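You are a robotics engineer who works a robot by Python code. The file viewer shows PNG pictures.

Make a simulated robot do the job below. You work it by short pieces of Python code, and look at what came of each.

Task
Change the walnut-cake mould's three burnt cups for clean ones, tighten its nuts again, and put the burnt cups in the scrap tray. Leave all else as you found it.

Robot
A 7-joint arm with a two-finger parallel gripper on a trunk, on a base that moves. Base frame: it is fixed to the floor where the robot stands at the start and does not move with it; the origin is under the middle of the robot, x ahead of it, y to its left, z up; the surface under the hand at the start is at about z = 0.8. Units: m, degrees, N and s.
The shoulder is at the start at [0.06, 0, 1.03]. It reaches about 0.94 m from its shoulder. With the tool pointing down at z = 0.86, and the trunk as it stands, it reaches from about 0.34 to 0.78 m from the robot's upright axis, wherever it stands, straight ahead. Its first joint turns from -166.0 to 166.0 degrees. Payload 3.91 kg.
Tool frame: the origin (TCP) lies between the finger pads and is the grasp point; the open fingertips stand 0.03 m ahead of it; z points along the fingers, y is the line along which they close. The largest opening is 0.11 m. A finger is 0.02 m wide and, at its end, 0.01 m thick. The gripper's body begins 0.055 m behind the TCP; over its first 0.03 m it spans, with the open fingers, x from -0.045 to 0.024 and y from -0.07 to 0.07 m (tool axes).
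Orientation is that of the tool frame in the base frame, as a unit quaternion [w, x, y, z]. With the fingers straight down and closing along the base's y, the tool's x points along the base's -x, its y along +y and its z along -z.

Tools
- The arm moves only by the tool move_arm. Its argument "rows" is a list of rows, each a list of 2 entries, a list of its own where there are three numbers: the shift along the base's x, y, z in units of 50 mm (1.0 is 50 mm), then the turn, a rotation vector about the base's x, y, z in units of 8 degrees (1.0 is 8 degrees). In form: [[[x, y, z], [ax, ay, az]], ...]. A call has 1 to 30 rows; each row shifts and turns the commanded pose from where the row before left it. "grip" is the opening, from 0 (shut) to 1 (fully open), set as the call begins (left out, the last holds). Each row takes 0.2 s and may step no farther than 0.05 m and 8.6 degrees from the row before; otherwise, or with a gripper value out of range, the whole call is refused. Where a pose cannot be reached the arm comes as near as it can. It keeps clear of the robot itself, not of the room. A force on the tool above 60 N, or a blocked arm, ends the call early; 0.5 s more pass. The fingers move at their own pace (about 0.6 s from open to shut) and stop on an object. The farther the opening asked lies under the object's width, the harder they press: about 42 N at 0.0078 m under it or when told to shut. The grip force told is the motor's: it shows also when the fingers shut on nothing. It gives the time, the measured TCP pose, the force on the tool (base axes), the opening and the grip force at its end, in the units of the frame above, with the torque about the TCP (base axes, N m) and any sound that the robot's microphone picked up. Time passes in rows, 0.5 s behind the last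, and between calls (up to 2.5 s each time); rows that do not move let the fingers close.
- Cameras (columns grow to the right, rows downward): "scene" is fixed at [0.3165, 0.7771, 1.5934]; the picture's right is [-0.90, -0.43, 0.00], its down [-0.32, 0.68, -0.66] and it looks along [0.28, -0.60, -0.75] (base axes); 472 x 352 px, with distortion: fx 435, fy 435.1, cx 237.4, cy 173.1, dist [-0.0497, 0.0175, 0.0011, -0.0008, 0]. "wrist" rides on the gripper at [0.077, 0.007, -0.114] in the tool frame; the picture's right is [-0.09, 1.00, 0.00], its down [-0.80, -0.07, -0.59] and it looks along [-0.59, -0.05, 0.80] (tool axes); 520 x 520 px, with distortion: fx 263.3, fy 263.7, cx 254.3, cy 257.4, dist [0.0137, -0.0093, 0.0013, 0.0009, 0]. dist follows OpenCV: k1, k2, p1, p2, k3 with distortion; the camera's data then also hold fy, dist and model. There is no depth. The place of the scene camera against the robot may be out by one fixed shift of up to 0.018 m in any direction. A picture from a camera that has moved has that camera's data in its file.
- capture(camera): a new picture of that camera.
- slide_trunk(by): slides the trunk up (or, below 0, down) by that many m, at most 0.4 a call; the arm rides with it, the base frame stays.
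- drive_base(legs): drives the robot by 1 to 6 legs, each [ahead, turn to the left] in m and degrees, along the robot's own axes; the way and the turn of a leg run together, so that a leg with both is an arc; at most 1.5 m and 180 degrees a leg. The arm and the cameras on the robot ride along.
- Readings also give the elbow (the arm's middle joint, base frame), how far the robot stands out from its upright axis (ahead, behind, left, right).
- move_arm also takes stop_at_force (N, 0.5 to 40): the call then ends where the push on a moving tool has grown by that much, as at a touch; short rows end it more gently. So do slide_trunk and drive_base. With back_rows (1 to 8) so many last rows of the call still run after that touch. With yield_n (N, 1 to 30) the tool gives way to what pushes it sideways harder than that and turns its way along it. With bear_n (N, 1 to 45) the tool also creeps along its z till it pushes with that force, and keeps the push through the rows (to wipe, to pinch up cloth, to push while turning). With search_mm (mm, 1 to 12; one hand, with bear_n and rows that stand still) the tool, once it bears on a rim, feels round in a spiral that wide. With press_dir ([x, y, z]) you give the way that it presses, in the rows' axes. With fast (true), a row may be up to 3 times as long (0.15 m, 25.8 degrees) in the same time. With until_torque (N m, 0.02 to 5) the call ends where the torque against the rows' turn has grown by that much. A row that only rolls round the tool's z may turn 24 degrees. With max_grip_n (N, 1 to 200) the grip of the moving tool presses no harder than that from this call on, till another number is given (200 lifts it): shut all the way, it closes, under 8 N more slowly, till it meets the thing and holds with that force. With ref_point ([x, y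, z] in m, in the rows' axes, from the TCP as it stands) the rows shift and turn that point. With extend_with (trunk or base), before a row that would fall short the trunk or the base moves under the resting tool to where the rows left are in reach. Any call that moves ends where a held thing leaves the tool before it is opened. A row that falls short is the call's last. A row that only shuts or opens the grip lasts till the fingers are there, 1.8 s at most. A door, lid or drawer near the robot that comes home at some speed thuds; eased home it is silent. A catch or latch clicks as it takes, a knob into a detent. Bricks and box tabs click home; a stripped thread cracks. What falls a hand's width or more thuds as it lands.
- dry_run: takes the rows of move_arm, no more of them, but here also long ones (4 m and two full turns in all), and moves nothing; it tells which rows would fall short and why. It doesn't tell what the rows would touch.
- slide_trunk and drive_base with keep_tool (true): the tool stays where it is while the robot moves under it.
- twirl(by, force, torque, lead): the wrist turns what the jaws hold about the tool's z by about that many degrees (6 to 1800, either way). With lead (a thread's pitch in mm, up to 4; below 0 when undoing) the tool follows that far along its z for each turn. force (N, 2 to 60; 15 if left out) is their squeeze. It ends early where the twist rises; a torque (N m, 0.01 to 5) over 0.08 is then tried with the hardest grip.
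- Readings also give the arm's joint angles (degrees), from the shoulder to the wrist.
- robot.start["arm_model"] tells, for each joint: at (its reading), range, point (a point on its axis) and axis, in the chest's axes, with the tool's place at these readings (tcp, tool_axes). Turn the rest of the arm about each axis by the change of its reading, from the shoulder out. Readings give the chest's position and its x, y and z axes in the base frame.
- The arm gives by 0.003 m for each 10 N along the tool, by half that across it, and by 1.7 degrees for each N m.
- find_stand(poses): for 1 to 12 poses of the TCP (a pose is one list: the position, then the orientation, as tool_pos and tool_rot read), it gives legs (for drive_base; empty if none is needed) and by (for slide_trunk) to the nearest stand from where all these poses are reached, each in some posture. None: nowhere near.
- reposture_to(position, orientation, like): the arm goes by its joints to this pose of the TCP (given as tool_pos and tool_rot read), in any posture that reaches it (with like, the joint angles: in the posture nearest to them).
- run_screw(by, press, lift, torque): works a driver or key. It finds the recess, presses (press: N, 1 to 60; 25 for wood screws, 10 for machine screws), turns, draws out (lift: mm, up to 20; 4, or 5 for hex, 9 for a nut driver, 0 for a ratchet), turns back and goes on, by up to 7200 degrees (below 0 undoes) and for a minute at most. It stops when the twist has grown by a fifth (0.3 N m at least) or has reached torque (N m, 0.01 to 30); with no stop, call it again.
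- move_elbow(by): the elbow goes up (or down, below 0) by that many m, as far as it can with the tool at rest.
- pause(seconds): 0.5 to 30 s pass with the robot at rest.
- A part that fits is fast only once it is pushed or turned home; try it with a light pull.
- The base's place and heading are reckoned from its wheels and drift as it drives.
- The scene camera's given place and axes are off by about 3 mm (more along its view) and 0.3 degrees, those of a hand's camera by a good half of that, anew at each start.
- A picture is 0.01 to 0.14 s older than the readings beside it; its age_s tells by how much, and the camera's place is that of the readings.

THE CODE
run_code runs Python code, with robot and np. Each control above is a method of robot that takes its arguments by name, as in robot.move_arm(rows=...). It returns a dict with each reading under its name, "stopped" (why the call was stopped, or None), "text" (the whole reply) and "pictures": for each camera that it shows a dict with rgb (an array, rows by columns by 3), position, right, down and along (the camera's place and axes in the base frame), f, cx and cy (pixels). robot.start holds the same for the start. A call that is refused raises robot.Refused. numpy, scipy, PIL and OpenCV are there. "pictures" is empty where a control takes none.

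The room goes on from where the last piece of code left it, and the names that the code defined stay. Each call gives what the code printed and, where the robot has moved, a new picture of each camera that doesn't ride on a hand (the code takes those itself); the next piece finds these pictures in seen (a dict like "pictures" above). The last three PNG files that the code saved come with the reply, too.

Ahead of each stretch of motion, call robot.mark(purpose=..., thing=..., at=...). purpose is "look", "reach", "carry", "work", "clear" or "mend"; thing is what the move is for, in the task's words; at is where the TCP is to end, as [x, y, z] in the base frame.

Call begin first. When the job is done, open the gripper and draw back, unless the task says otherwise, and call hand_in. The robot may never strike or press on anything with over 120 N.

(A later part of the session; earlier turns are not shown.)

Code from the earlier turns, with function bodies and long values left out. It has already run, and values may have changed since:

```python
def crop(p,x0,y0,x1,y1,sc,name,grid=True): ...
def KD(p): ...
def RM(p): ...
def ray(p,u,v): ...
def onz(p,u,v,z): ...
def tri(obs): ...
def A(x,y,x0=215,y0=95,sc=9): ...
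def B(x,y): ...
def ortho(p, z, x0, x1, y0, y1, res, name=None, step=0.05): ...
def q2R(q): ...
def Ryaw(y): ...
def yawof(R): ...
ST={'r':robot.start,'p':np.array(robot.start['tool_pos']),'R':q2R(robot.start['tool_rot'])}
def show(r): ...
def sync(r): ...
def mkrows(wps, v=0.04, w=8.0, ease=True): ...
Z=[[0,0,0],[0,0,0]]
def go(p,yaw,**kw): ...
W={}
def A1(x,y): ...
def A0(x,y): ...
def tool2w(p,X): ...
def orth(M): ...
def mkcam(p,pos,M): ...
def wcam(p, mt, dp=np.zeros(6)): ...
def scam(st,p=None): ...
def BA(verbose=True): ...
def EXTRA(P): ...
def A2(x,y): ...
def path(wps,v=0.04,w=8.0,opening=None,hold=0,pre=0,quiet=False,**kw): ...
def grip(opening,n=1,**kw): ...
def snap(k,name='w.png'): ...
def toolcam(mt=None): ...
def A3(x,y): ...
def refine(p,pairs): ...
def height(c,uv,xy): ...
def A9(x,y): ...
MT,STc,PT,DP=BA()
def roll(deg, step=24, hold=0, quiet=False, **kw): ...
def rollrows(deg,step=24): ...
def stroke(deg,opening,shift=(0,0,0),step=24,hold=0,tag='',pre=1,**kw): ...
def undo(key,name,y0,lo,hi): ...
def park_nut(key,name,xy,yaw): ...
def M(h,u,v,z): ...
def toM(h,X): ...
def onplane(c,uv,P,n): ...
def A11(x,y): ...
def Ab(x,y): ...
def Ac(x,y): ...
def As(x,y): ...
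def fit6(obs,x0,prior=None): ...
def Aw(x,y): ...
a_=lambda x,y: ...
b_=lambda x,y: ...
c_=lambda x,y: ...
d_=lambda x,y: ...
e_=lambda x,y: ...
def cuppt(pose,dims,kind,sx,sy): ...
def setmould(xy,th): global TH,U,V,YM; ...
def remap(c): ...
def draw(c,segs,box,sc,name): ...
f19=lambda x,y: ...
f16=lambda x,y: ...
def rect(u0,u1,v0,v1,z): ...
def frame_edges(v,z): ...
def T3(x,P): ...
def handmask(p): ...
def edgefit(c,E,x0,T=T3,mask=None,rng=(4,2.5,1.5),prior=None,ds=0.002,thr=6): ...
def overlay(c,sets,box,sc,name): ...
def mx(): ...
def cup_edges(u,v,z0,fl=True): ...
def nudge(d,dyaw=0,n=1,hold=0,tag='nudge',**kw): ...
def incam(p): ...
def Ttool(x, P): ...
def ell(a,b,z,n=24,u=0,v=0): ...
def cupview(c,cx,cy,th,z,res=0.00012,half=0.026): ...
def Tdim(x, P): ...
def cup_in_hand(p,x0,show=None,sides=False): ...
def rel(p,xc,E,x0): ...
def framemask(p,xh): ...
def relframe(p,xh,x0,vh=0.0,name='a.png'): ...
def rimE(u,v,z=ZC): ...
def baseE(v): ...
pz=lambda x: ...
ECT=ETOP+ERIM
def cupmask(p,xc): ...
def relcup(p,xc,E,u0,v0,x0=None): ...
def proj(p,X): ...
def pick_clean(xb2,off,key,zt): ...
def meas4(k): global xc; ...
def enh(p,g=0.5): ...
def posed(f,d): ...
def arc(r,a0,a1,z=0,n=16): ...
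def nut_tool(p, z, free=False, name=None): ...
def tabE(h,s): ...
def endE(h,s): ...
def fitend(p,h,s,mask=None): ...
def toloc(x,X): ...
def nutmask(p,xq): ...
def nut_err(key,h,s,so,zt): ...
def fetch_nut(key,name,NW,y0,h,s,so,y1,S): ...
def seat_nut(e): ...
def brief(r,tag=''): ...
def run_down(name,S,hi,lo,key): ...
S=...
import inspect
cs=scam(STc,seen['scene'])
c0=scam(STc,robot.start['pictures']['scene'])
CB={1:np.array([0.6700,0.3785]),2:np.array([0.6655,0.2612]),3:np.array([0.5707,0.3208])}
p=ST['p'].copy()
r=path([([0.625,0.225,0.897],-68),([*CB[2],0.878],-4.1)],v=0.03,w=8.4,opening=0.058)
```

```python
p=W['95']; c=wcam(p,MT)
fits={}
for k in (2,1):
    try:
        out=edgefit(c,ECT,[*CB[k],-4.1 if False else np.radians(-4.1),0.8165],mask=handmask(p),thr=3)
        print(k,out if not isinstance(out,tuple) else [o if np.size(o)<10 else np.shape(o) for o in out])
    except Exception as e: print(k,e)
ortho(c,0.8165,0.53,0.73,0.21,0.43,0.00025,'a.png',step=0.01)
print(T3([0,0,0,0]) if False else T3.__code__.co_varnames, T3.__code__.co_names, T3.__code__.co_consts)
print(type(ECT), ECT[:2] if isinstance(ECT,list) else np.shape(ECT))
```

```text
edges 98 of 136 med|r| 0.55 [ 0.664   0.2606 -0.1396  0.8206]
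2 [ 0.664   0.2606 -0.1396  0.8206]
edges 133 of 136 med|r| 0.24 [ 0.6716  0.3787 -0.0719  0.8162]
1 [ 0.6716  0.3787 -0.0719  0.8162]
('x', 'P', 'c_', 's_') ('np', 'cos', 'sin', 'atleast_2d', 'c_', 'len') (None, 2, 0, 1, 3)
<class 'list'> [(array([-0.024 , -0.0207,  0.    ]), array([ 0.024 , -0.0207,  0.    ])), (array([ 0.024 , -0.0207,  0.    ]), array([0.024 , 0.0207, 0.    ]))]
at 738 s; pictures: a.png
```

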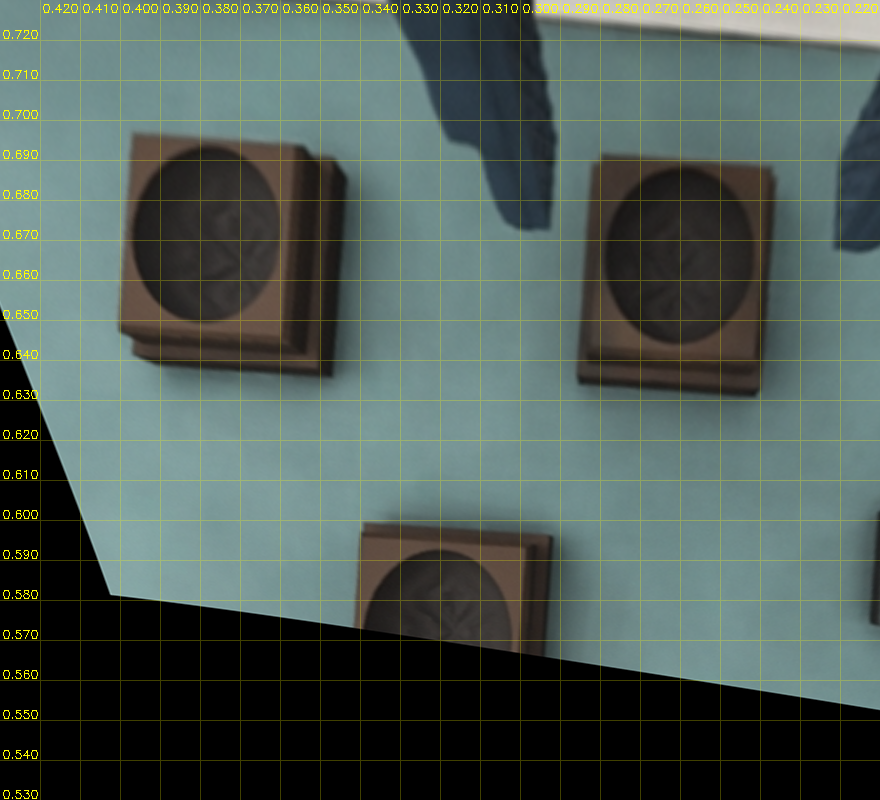

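```python
CB[2]=np.array([0.6660,0.2603]); CB[1]=np.array([0.6712,0.3787]); CB[3]=np.array([0.5712,0.3205])
YT=-4.0
def trayx(y): return 0.7525+0.052*(y+0.02)
SLOT={2:np.array([trayx(-0.097),-0.097]),3:np.array([trayx(-0.022),-0.022]),1:np.array([trayx(0.053),0.053])}
p=ST['p']
for k in SLOT:
    d1=(np.array([*SLOT[k],0.895])-p)/0.05
    out=robot.dry_run(rows=[[list(map(float,d1)),[0,0,0]],[[0,0,-1.0],[0,0,0]]])
    print(k,out['text'])
robot.mark(purpose='reach',thing='burnt cup',at=[*map(float,CB[2]),0.8443])
r=path([([*CB[2],0.856],YT),([*CB[2],0.8443],YT)],v=0.012)
r=grip(0.034,2,max_grip_n=20)
snap('96','b.png')
```

```text
2 every row is in reach
3 every row is in reach
1 every row is in reach
t 739.0 pos [0.667, 0.2621, 0.8426] yaw -3.9 z-axis [-0.0001 -0.002  -1.    ] F [-0.7, -0.3, 0.0] M [-0.01, -0.01, 0.0] open 0.0578 gf 0.0 stop None
    joint angles: [-30.1, 58.8, -13.5, 63.3, 13.4, 59.4, 19.9]
    joints allow a turn about the tool's z of: [170.0, -220.0]
t 740.3 pos [0.6665, 0.2608, 0.8438] yaw -3.9 z-axis [ 0.  0. -1.] F [0.2, -1.2, 1.1] M [0.0, -0.03, -0.04] open 0.0431 gf 17.1 stop None
    mean force: [-0.24, 0.01, 0.45]
    joint angles: [-30.0, 58.7, -13.5, 63.4, 13.4, 59.4, 19.9]
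    joints allow a turn about the tool's z of: [170.0, -220.0]
at 740 s; pictures: scene, b.png
```

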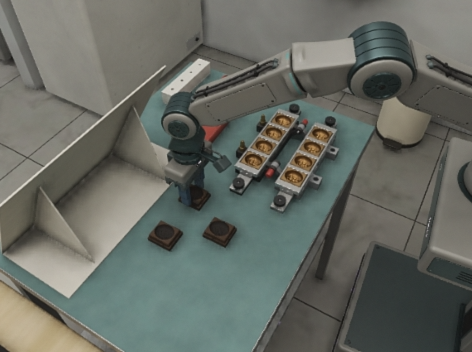

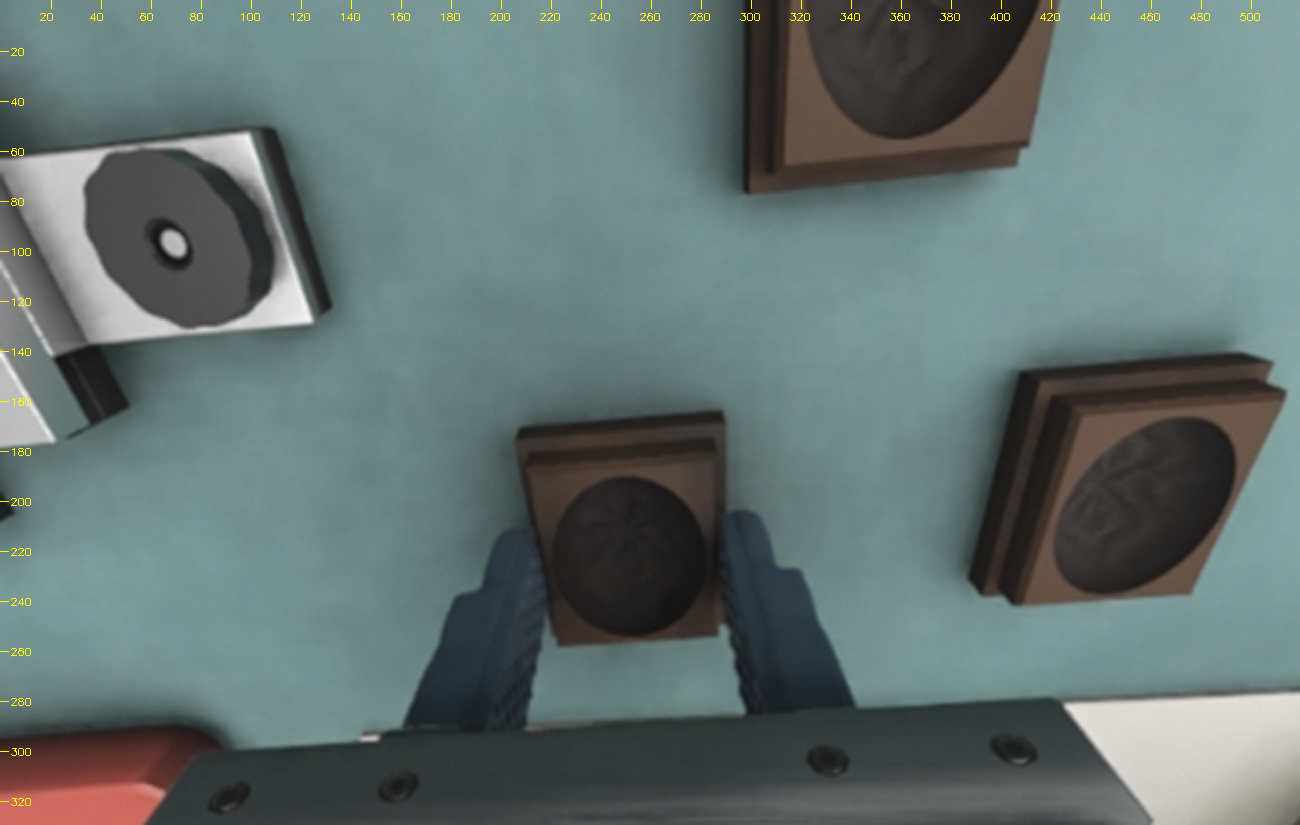

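```python
robot.mark(purpose='carry',thing='burnt cup',at=[*map(float,SLOT[2]),0.848])
p=ST['p'].copy()
r=path([([p[0],p[1],0.862],YT),([p[0]+0.008,p[1]-0.03,0.895],YT),([SLOT[2][0]-0.002,SLOT[2][1]+0.03,0.897],YT),([*SLOT[2],0.884],YT)],v=0.035)
snap('97','b.png')
c=wcam(W['97'],MT)
ortho(c,0.829,0.66,0.86,-0.20,0.12,0.0003,'a.png',step=0.02)
```

```text
t 743.4 pos [0.7483, -0.0995, 0.8836] yaw -3.9 z-axis [ 0.  0. -1.] F [0.5, 0.1, -1.2] M [-0.02, 0.01, 0.01] open 0.0431 gf 16.6 stop None
    joint angles: [2.8, 62.8, -13.9, 48.1, 13.2, 70.3, -9.9]
    joints allow a turn about the tool's z of: [190.0, -180.0]
at 743 s; pictures: scene, b.png, a.png
```

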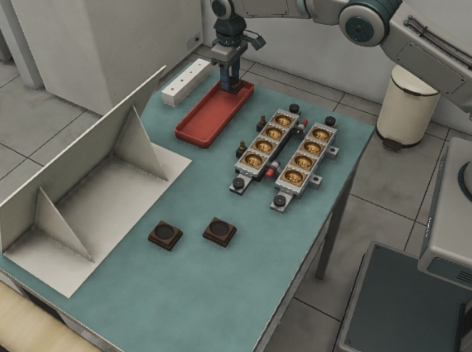

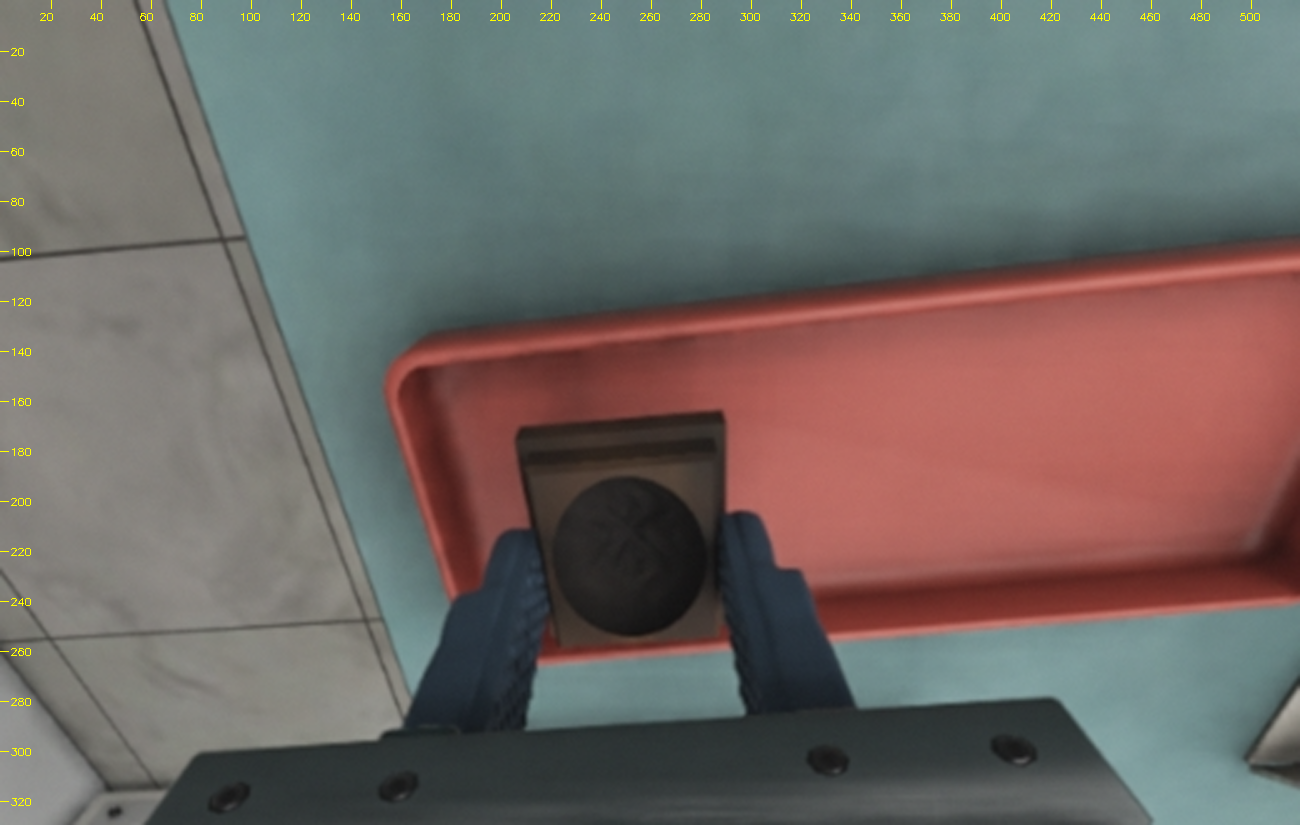

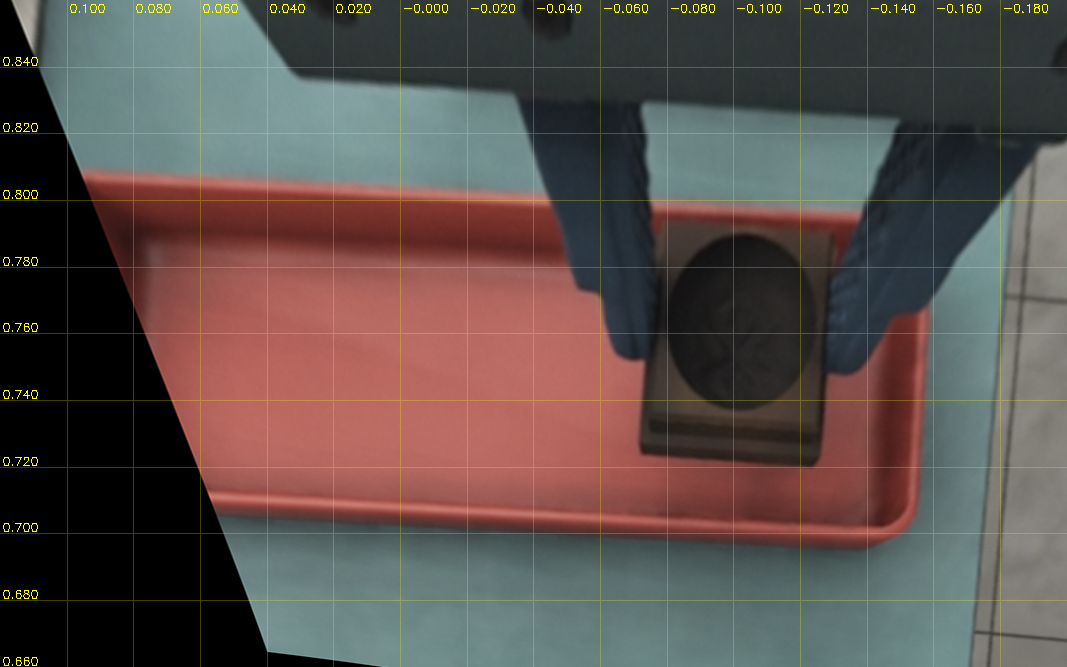

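```python
SLOT[2]=np.array([0.7495,-0.097])
r=path([([*SLOT[2],0.856],YT)],v=0.015,quiet=True); brief(r,'down')
r=path([([*SLOT[2],0.842],YT)],v=0.002,stop_at_force=2.5); 
snap('98','b.png')
```

```text
down t 744.5 [0.7496, -0.0968, 0.8565] yaw -3.9 F [0.3, 0.3, -1.7] M [0.0, -0.01, -0.02] op 0.0431 gf 17.2  
t 746.4 pos [0.7501, -0.0977, 0.8482] yaw -3.9 z-axis [ 0.  0. -1.] F [-0.4, 0.0, 0.4] M [-0.02, -0.01, 0.02] open 0.0431 gf 16.7 stop stopped in row 7: the force on the tool changed by as much as was asked; the commanded pose now lies on the row's line, as far along as the tool got
    joint angles: [2.7, 65.4, -13.5, 48.6, 13.3, 67.1, -9.8]
    joints allow a turn about the tool's z of: [190.0, -180.0]
    stopped in row 7: the force on the tool changed by as much as was asked; the commanded pose now lies on the row's line, as far along as the tool got
at 746 s; pictures: scene, b.png
```

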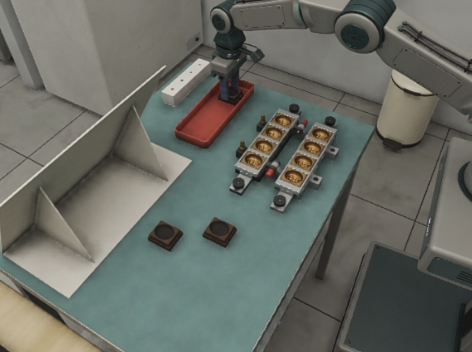

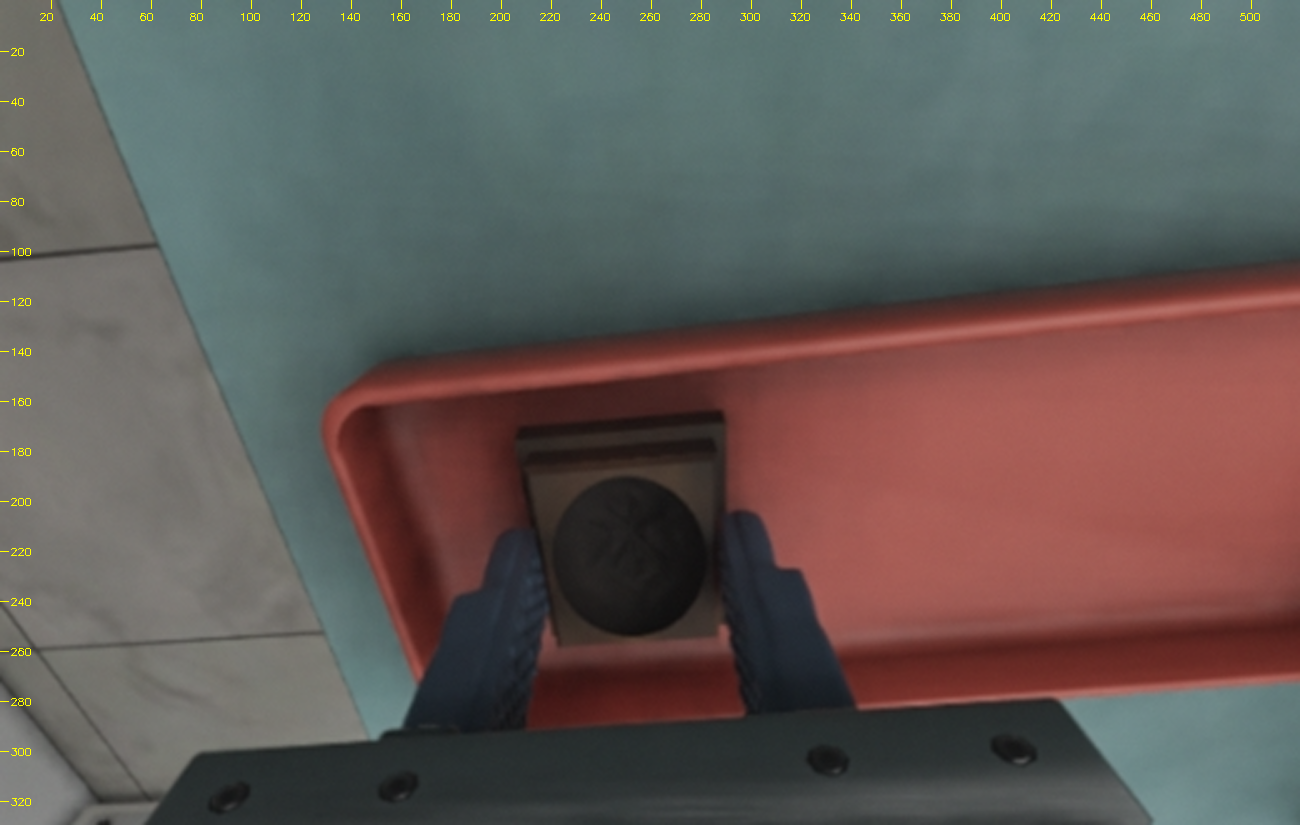

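```python
p=ST['p'].copy()
robot.mark(purpose='clear',thing='burnt cup',at=[float(p[0]),float(p[1]),0.88])
r=robot.move_arm(rows=[Z],grip=0.056/0.11); sync(r); brief(r,'open')
p=ST['p'].copy()
robot.mark(purpose='reach',thing='burnt cup',at=[*map(float,CB[3]),0.8443])
r=path([([p[0],p[1],0.865],YT),([p[0],p[1],0.885],YT),([p[0]-0.012,p[1]+0.035,0.905],YT),([CB[3][0]+0.015,CB[3][1]-0.035,0.897],YT),([*CB[3],0.872],YT)],v=0.04)
snap('99','b.png')
p=W['99']; c=wcam(p,MT)
print(edgefit(c,ECT,[*CB[3],np.radians(-4.1),0.8165],mask=handmask(p),thr=3))
ortho(c,0.8165,0.52,0.62,0.27,0.37,0.00015,'a.png',step=0.01)
```

```text
open t 747.0 [0.7502, -0.0976, 0.848] yaw -3.9 F [-0.09, -0.06, 0.04] M [0.02, -0.01, 0.03] op 0.056 gf 0.1  
t 750.3 pos [0.5698, 0.3224, 0.8733] yaw -3.9 z-axis [-0.0001 -0.002  -1.    ] F [-0.1, 0.0, -0.8] M [-0.02, -0.01, -0.01] open 0.056 gf 0.1 stop None
    joint angles: [-40.7, 47.4, -13.4, 81.3, 12.3, 52.7, 27.9]
    joints allow a turn about the tool's z of: [170.0, -240.0]
edges 114 of 136 med|r| 0.15 [ 0.5678  0.3201 -0.0674  0.823 ]
[ 0.5678  0.3201 -0.0674  0.823 ]
at 750 s; pictures: scene, b.png, a.png
```

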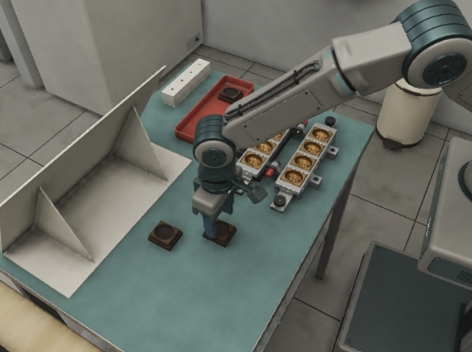

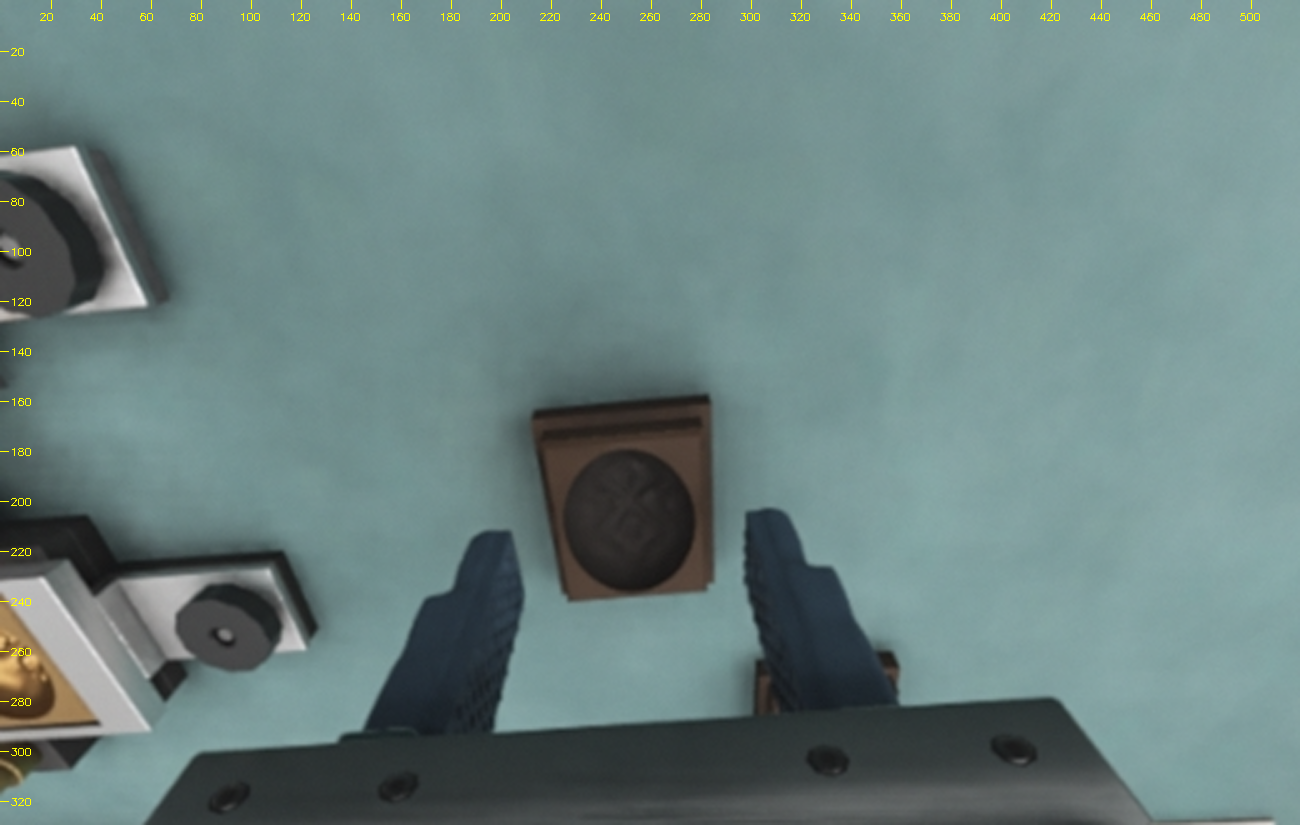

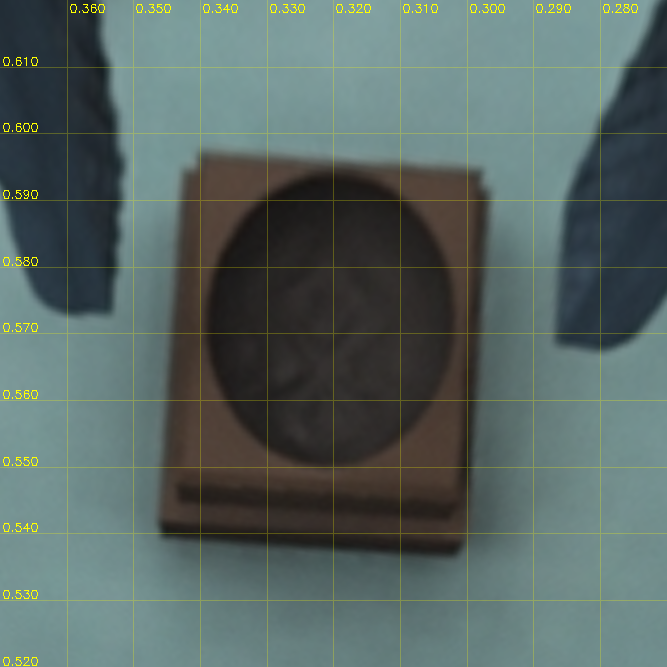

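```python
CB[3]=np.array([0.5716,0.3204])
def pick_place(k,slot,key):
    robot.mark(purpose='reach',thing='burnt cup',at=[*map(float,CB[k]),0.8445])
    r=path([([*CB[k],0.855],YT),([*CB[k],0.8448],YT)],v=0.012,quiet=True); brief(r,'down')
    r=grip(0.034,2,max_grip_n=20)
    snap(key+'g','a.png')
    if not (0.041<r['opening']<0.0452):
        print('odd grip'); return False
    robot.mark(purpose='carry',thing='burnt cup',at=[*map(float,slot),0.848])
    p=ST['p'].copy(); u=slot-p[:2]; u/=np.linalg.norm(u)
    r=path([([p[0],p[1],0.864],YT),([*(p[:2]+0.03*u),0.900],YT),([*(slot-0.035*u),0.902],YT),([*slot,0.884],YT),([*slot,0.870],YT),([*slot,0.856],YT)],v=0.035,quiet=True); brief(r,'over')
    if r['stopped'] or abs(r['opening']-0.043)>0.003: return False
    r=path([([*slot,0.843],YT)],v=0.002,stop_at_force=2.5,quiet=True); brief(r,'touch')
    snap(key+'p','b.png')
    return True
SLOT[3]=np.array([0.7535,-0.022]); SLOT[1]=np.array([0.7570,0.052])
print(pick_place(3,SLOT[3],'100'))
```

```text
down t 751.5 [0.5703, 0.3216, 0.8447] yaw -3.9 F [-0.1, -0.5, 0.6] M [0.01, -0.06, -0.02] op 0.056 gf 0.2  
t 752.9 pos [0.5698, 0.3218, 0.8452] yaw -4.1 z-axis [ 0.002  -0.0001 -1.    ] F [-0.5, 0.0, 0.4] M [0.0, -0.03, 0.0] open 0.0429 gf 16.4 stop None
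    mean force: [-0.28, -0.24, 0.3]
    joint angles: [-40.2, 50.2, -12.8, 81.2, 12.8, 50.0, 27.8]
    joints allow a turn about the tool's z of: [170.0, -240.0]
over t 756.8 [0.7531, -0.0208, 0.8567] yaw -4.1 F [0.0, -0.2, 0.3] M [0.02, 0.02, 0.01] op 0.0338 gf 0.1 stopped in row 15: the held thing left the tool; the command 
False
at 757 s; pictures: scene, a.png
```

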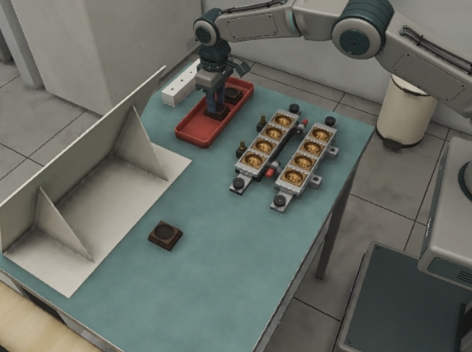

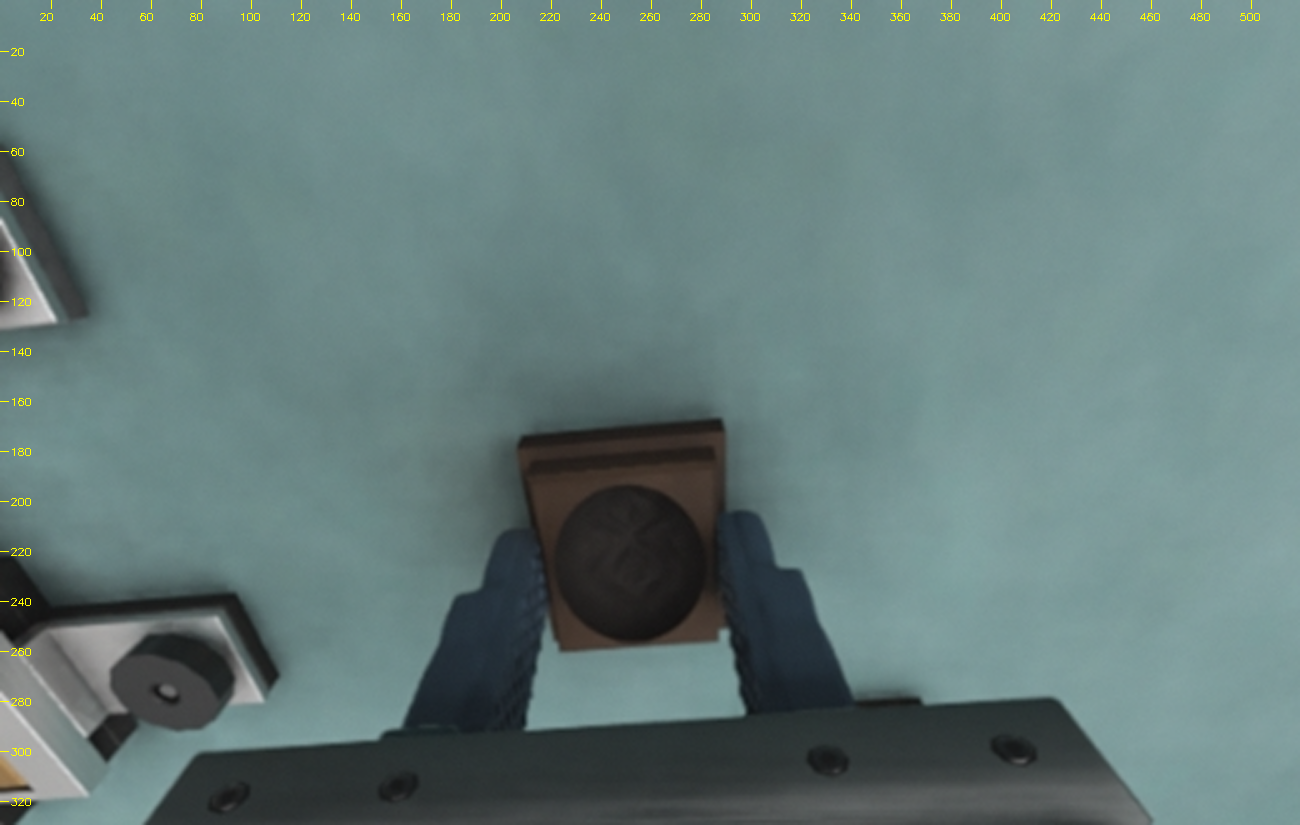

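```python
print(ST['r']['text'])
snap('101','b.png')
crop(seen['scene'],160,60,280,160,8,'a.png')
```

```text
clock: 756.8
tool_pos: [0.7531, -0.0208, 0.8567]
tool_rot: [0.0, 0.036, 0.999, 0.0]
contact_force: [0.0, -0.2, 0.3]
moment: [0.02, 0.02, 0.01]
opening: 0.0338
gripper_force: 0.1
joint angles: [-3.0, 64.0, -11.7, 49.9, 11.4, 67.0, -2.6]
elbow: [0.419, 0.0122, 1.1651]
joints allow a turn about the tool's z of: [190.0, -190.0]
trunk travel left (down, up): [-0.477, 0.133]
robot x, y, heading: [0.0004, -0.0015, 0.1]
stands out: [0.799, 0.25, 0.258, 0.258]
chest position: [-0.0005, -0.0013, 1.0318]
chest axes: [[1.0, 0.0001, -0.0001], [-0.0001, 1.0, -0.0001], [0.0001, 0.0001, 1.0]]
stopped in row 15: the held thing left the tool; the commanded pose is now the measured one
at 757 s; pictures: b.png, a.png
```

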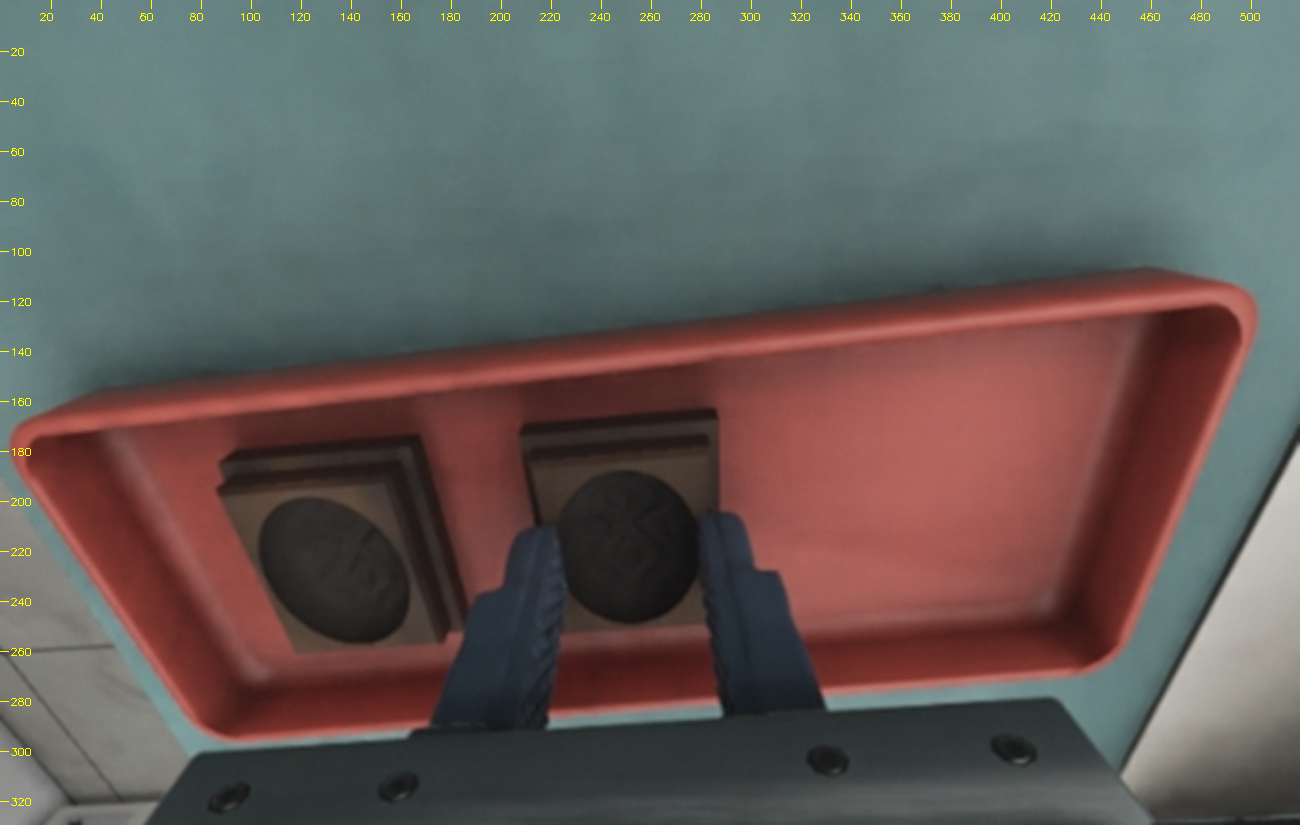

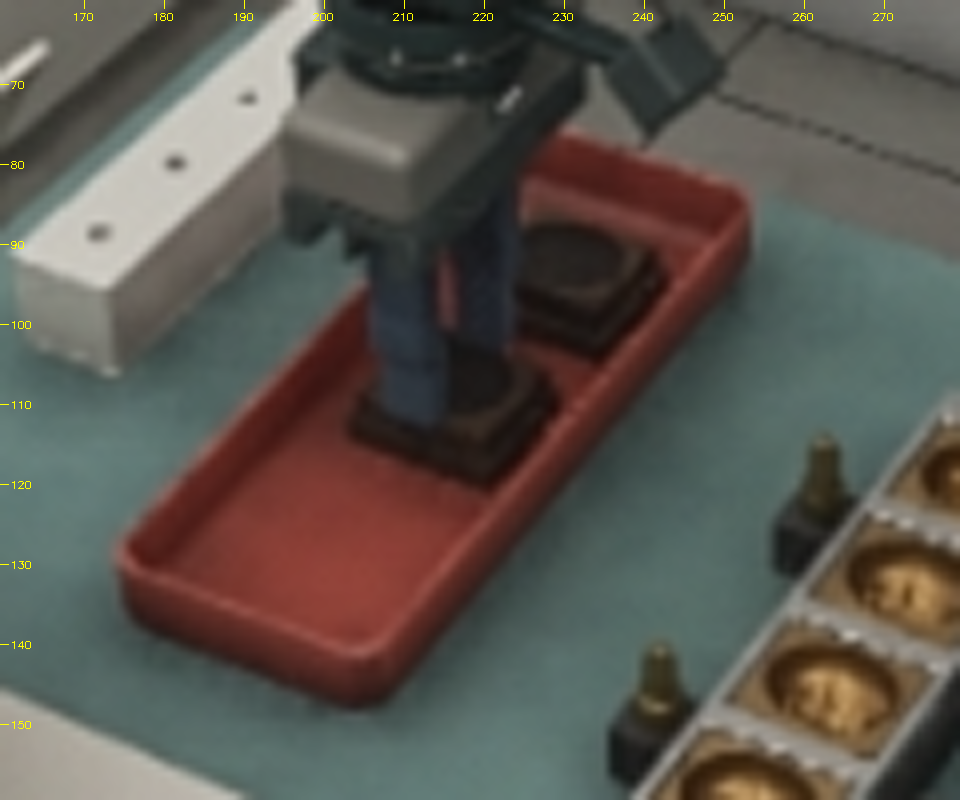

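```python
p=ST['p'].copy()
robot.mark(purpose='reach',thing='burnt cup',at=[*map(float,CB[1]),0.8432])
r=path([([p[0],p[1],0.872],YT),([p[0],p[1],0.888],YT),([p[0]-0.012,p[1]+0.035,0.903],YT),([0.690,0.20,0.903],YT),([CB[1][0]+0.002,CB[1][1]-0.035,0.895],YT),([*CB[1],0.872],YT)],v=0.04,opening=0.056)
snap('102','b.png')
p=W['102']; c=wcam(p,MT)
ortho(c,0.8165,0.62,0.72,0.33,0.43,0.00015,'a.png',step=0.01)
```

```text
t 760.0 pos [0.6693, 0.3797, 0.8727] yaw -4.1 z-axis [-0.0001 -0.002  -1.    ] F [-0.2, -0.1, -1.2] M [0.01, 0.01, 0.0] open 0.056 gf 0.1 stop None
    joint angles: [-34.8, 70.2, -10.2, 34.1, 9.8, 76.3, 33.1]
    joints allow a turn about the tool's z of: [150.0, -210.0]
at 760 s; pictures: scene, b.png, a.png
```

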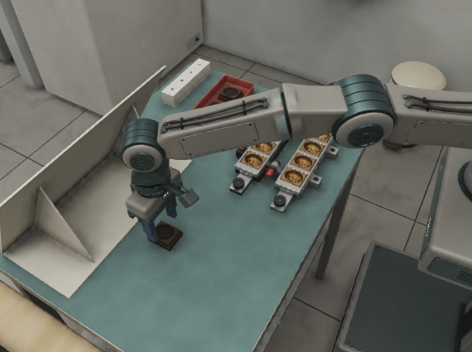

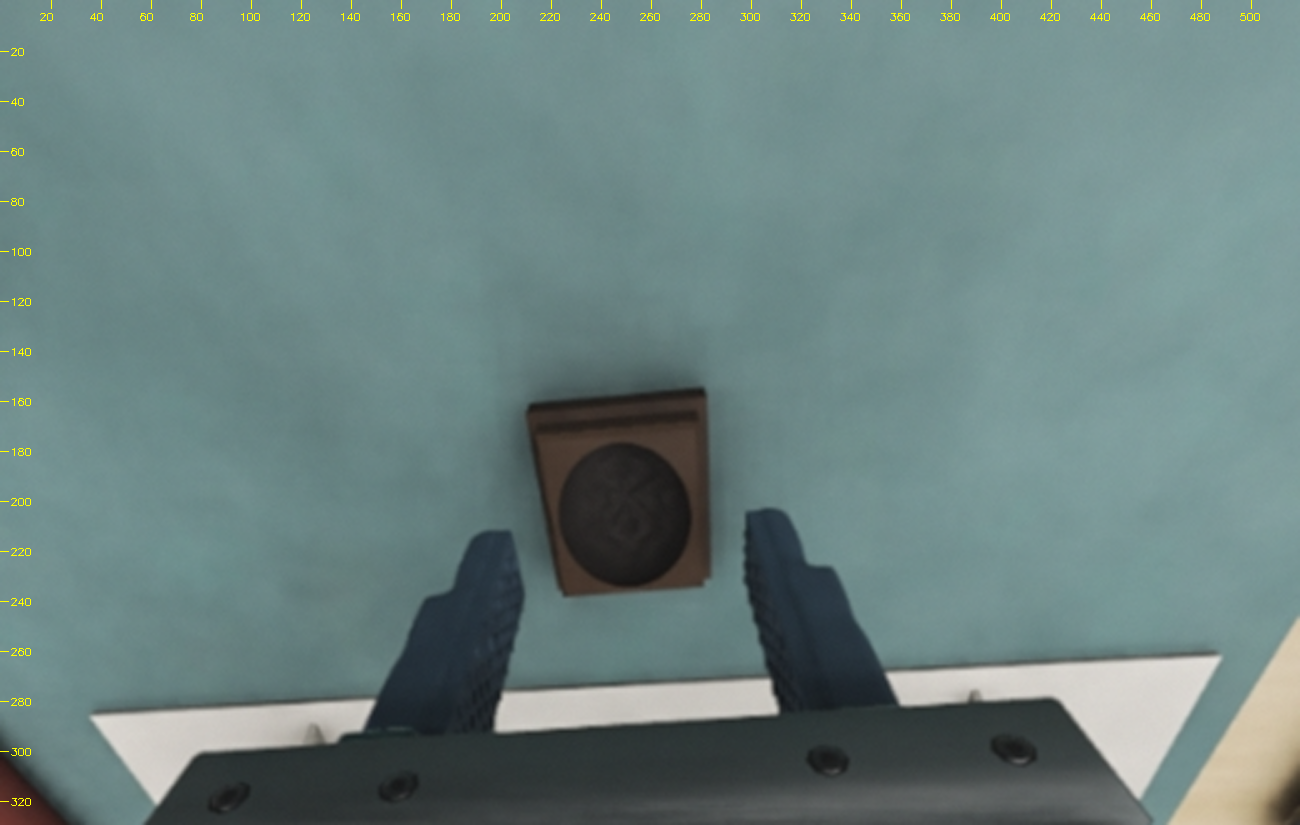

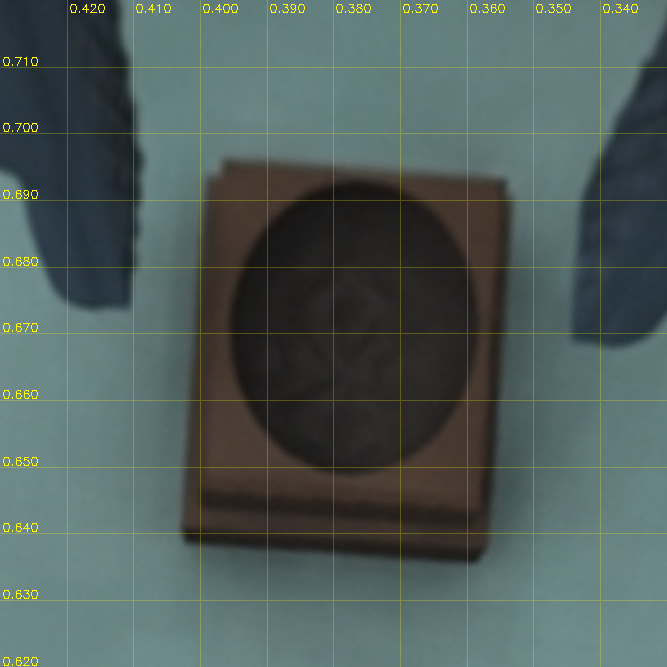

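```python
CB[1]=np.array([0.6710,0.3772])
r=path([([*CB[1],0.855],YT),([*CB[1],0.8433],YT)],v=0.012,quiet=True); brief(r,'down')
r=grip(0.034,2,max_grip_n=32)
snap('103','b.png')
for k in ('96','100g','103'):
    crop(W[k],195,150,305,270,5,{'96':'a.png','100g':'b.png','103':'c.png'}[k])
```

```text
down t 761.0 [0.6707, 0.3774, 0.8427] yaw -4.0 F [0.7, 0.3, 0.0] M [0.01, 0.0, 0.06] op 0.056 gf 0.0  
t 762.0 pos [0.6714, 0.3766, 0.8429] yaw -4.0 z-axis [-0.0021 -0.0019 -1.    ] F [0.3, -0.2, -0.4] M [0.01, -0.02, 0.0] open 0.0427 gf 29.3 stop None
    mean force: [-0.1, 0.14, 0.07]
    joint angles: [-34.5, 71.9, -10.0, 35.5, 9.9, 73.2, 32.6]
    joints allow a turn about the tool's z of: [150.0, -220.0]
at 762 s; pictures: scene, a.png, b.png, c.png
```

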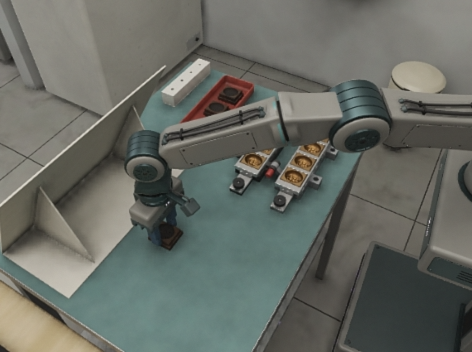

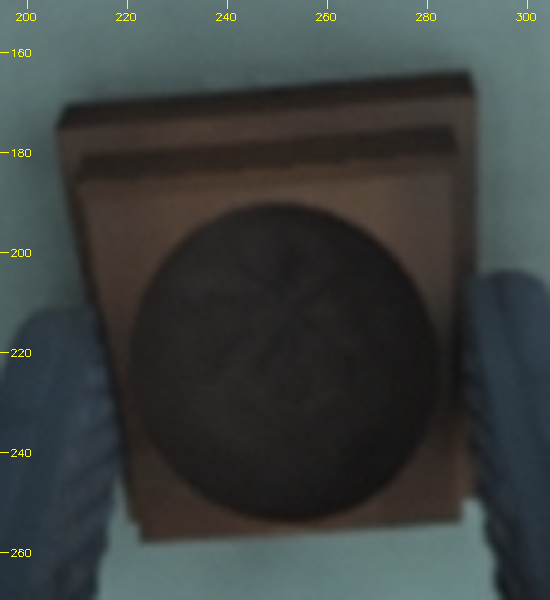

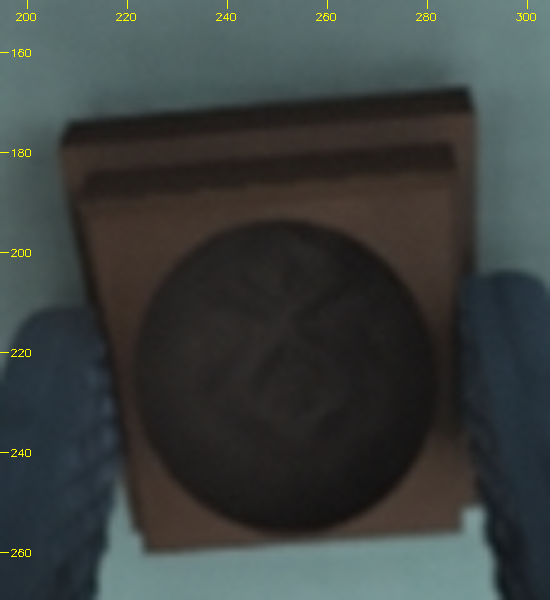

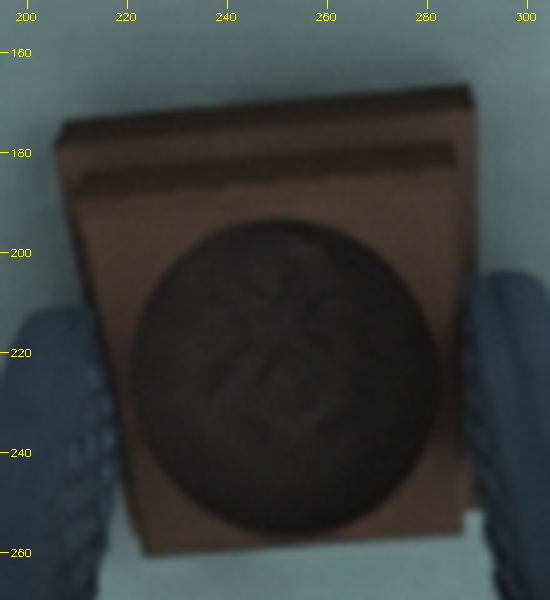

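```python
slot=SLOT[1]
robot.mark(purpose='carry',thing='burnt cup',at=[*map(float,slot),0.847])
p=ST['p'].copy(); u=slot-p[:2]; u/=np.linalg.norm(u)
r=path([([p[0],p[1],0.853],YT),([*(p[:2]+0.006*u),0.868],YT),([*(p[:2]+0.025*u),0.884],YT),([*(p[:2]+0.05*u),0.893],YT),([*(slot-0.04*u),0.895],YT),([*(slot-0.018*u),0.892],YT),([*(slot-0.004*u),0.884],YT),([*slot,0.874],YT),([*slot,0.864],YT),([*slot,0.855],YT)],v=0.03,quiet=True); brief(r,'over')
if not r['stopped'] and abs(r['opening']-0.043)<0.003:
    r=path([([*slot,0.842],YT)],v=0.002,stop_at_force=2.5,quiet=True); brief(r,'touch')
snap('104','b.png')
```

```text
over t 765.6 [0.7589, 0.0519, 0.8532] yaw -4.0 F [0.8, 0.7, -1.0] M [-0.03, -0.01, 0.0] op 0.0427 gf 29.0  
touch t 767.6 [0.7575, 0.0514, 0.8472] yaw -4.0 F [0.9, 0.1, 1.1] M [-0.01, 0.04, -0.01] op 0.0427 gf 29.6 stopped in row 8: the force on the tool changed by as much a
at 768 s; pictures: scene, b.png
```

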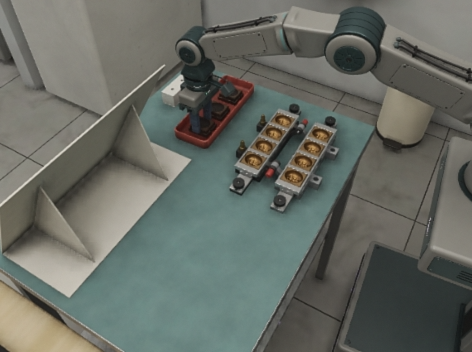

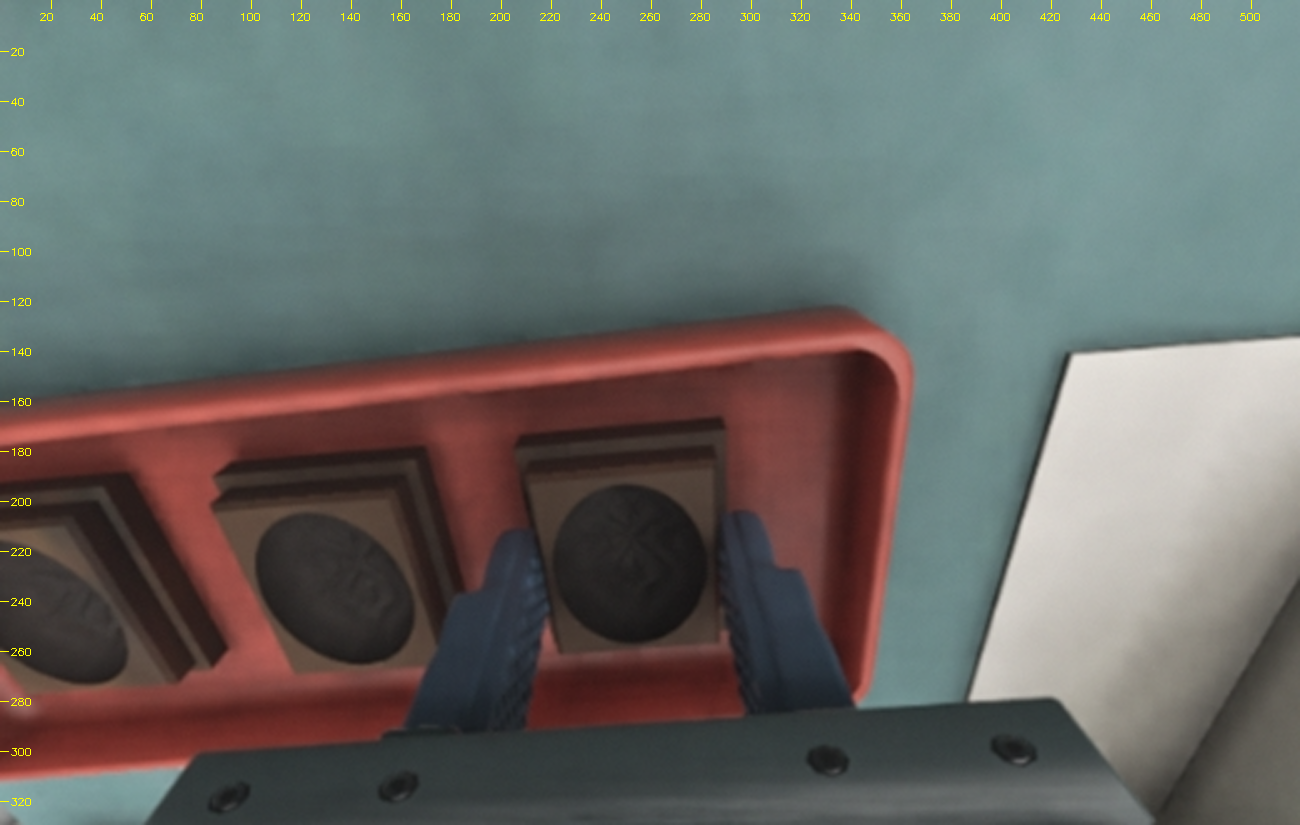

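```python
p=ST['p'].copy()
robot.mark(purpose='clear',thing='burnt cup',at=[0.56,0.05,1.02])
r=robot.move_arm(rows=[Z],grip=0.056/0.11); sync(r); brief(r,'open')
p=ST['p'].copy()
r=path([([p[0],p[1],0.865],YT),([p[0]-0.002,p[1],0.89],YT),([p[0]-0.04,p[1],0.94],YT),([0.56,0.05,1.02],YT)],v=0.04)
snap('105','b.png')
c=wcam(W['105'],MT)
ortho(c,0.825,0.41,0.82,-0.18,0.25,0.0004,'a.png')
```

```text
open t 768.2 [0.7576, 0.0515, 0.847] yaw -4.0 F [0.37, 0.15, 0.04] M [0.01, 0.01, 0.03] op 0.0567 gf 0.0  
t 770.6 pos [0.5587, 0.0494, 1.0208] yaw -4.0 z-axis [ 0.0081  0.0017 -1.    ] F [-0.2, 0.1, 0.8] M [-0.01, -0.01, -0.03] open 0.0567 gf 0.1 stop None
    joint angles: [-15.2, 22.4, -12.3, 98.3, 5.6, 59.4, 5.1]
    joints allow a turn about the tool's z of: [210.0, -230.0]
at 771 s; pictures: scene, b.png, a.png
```

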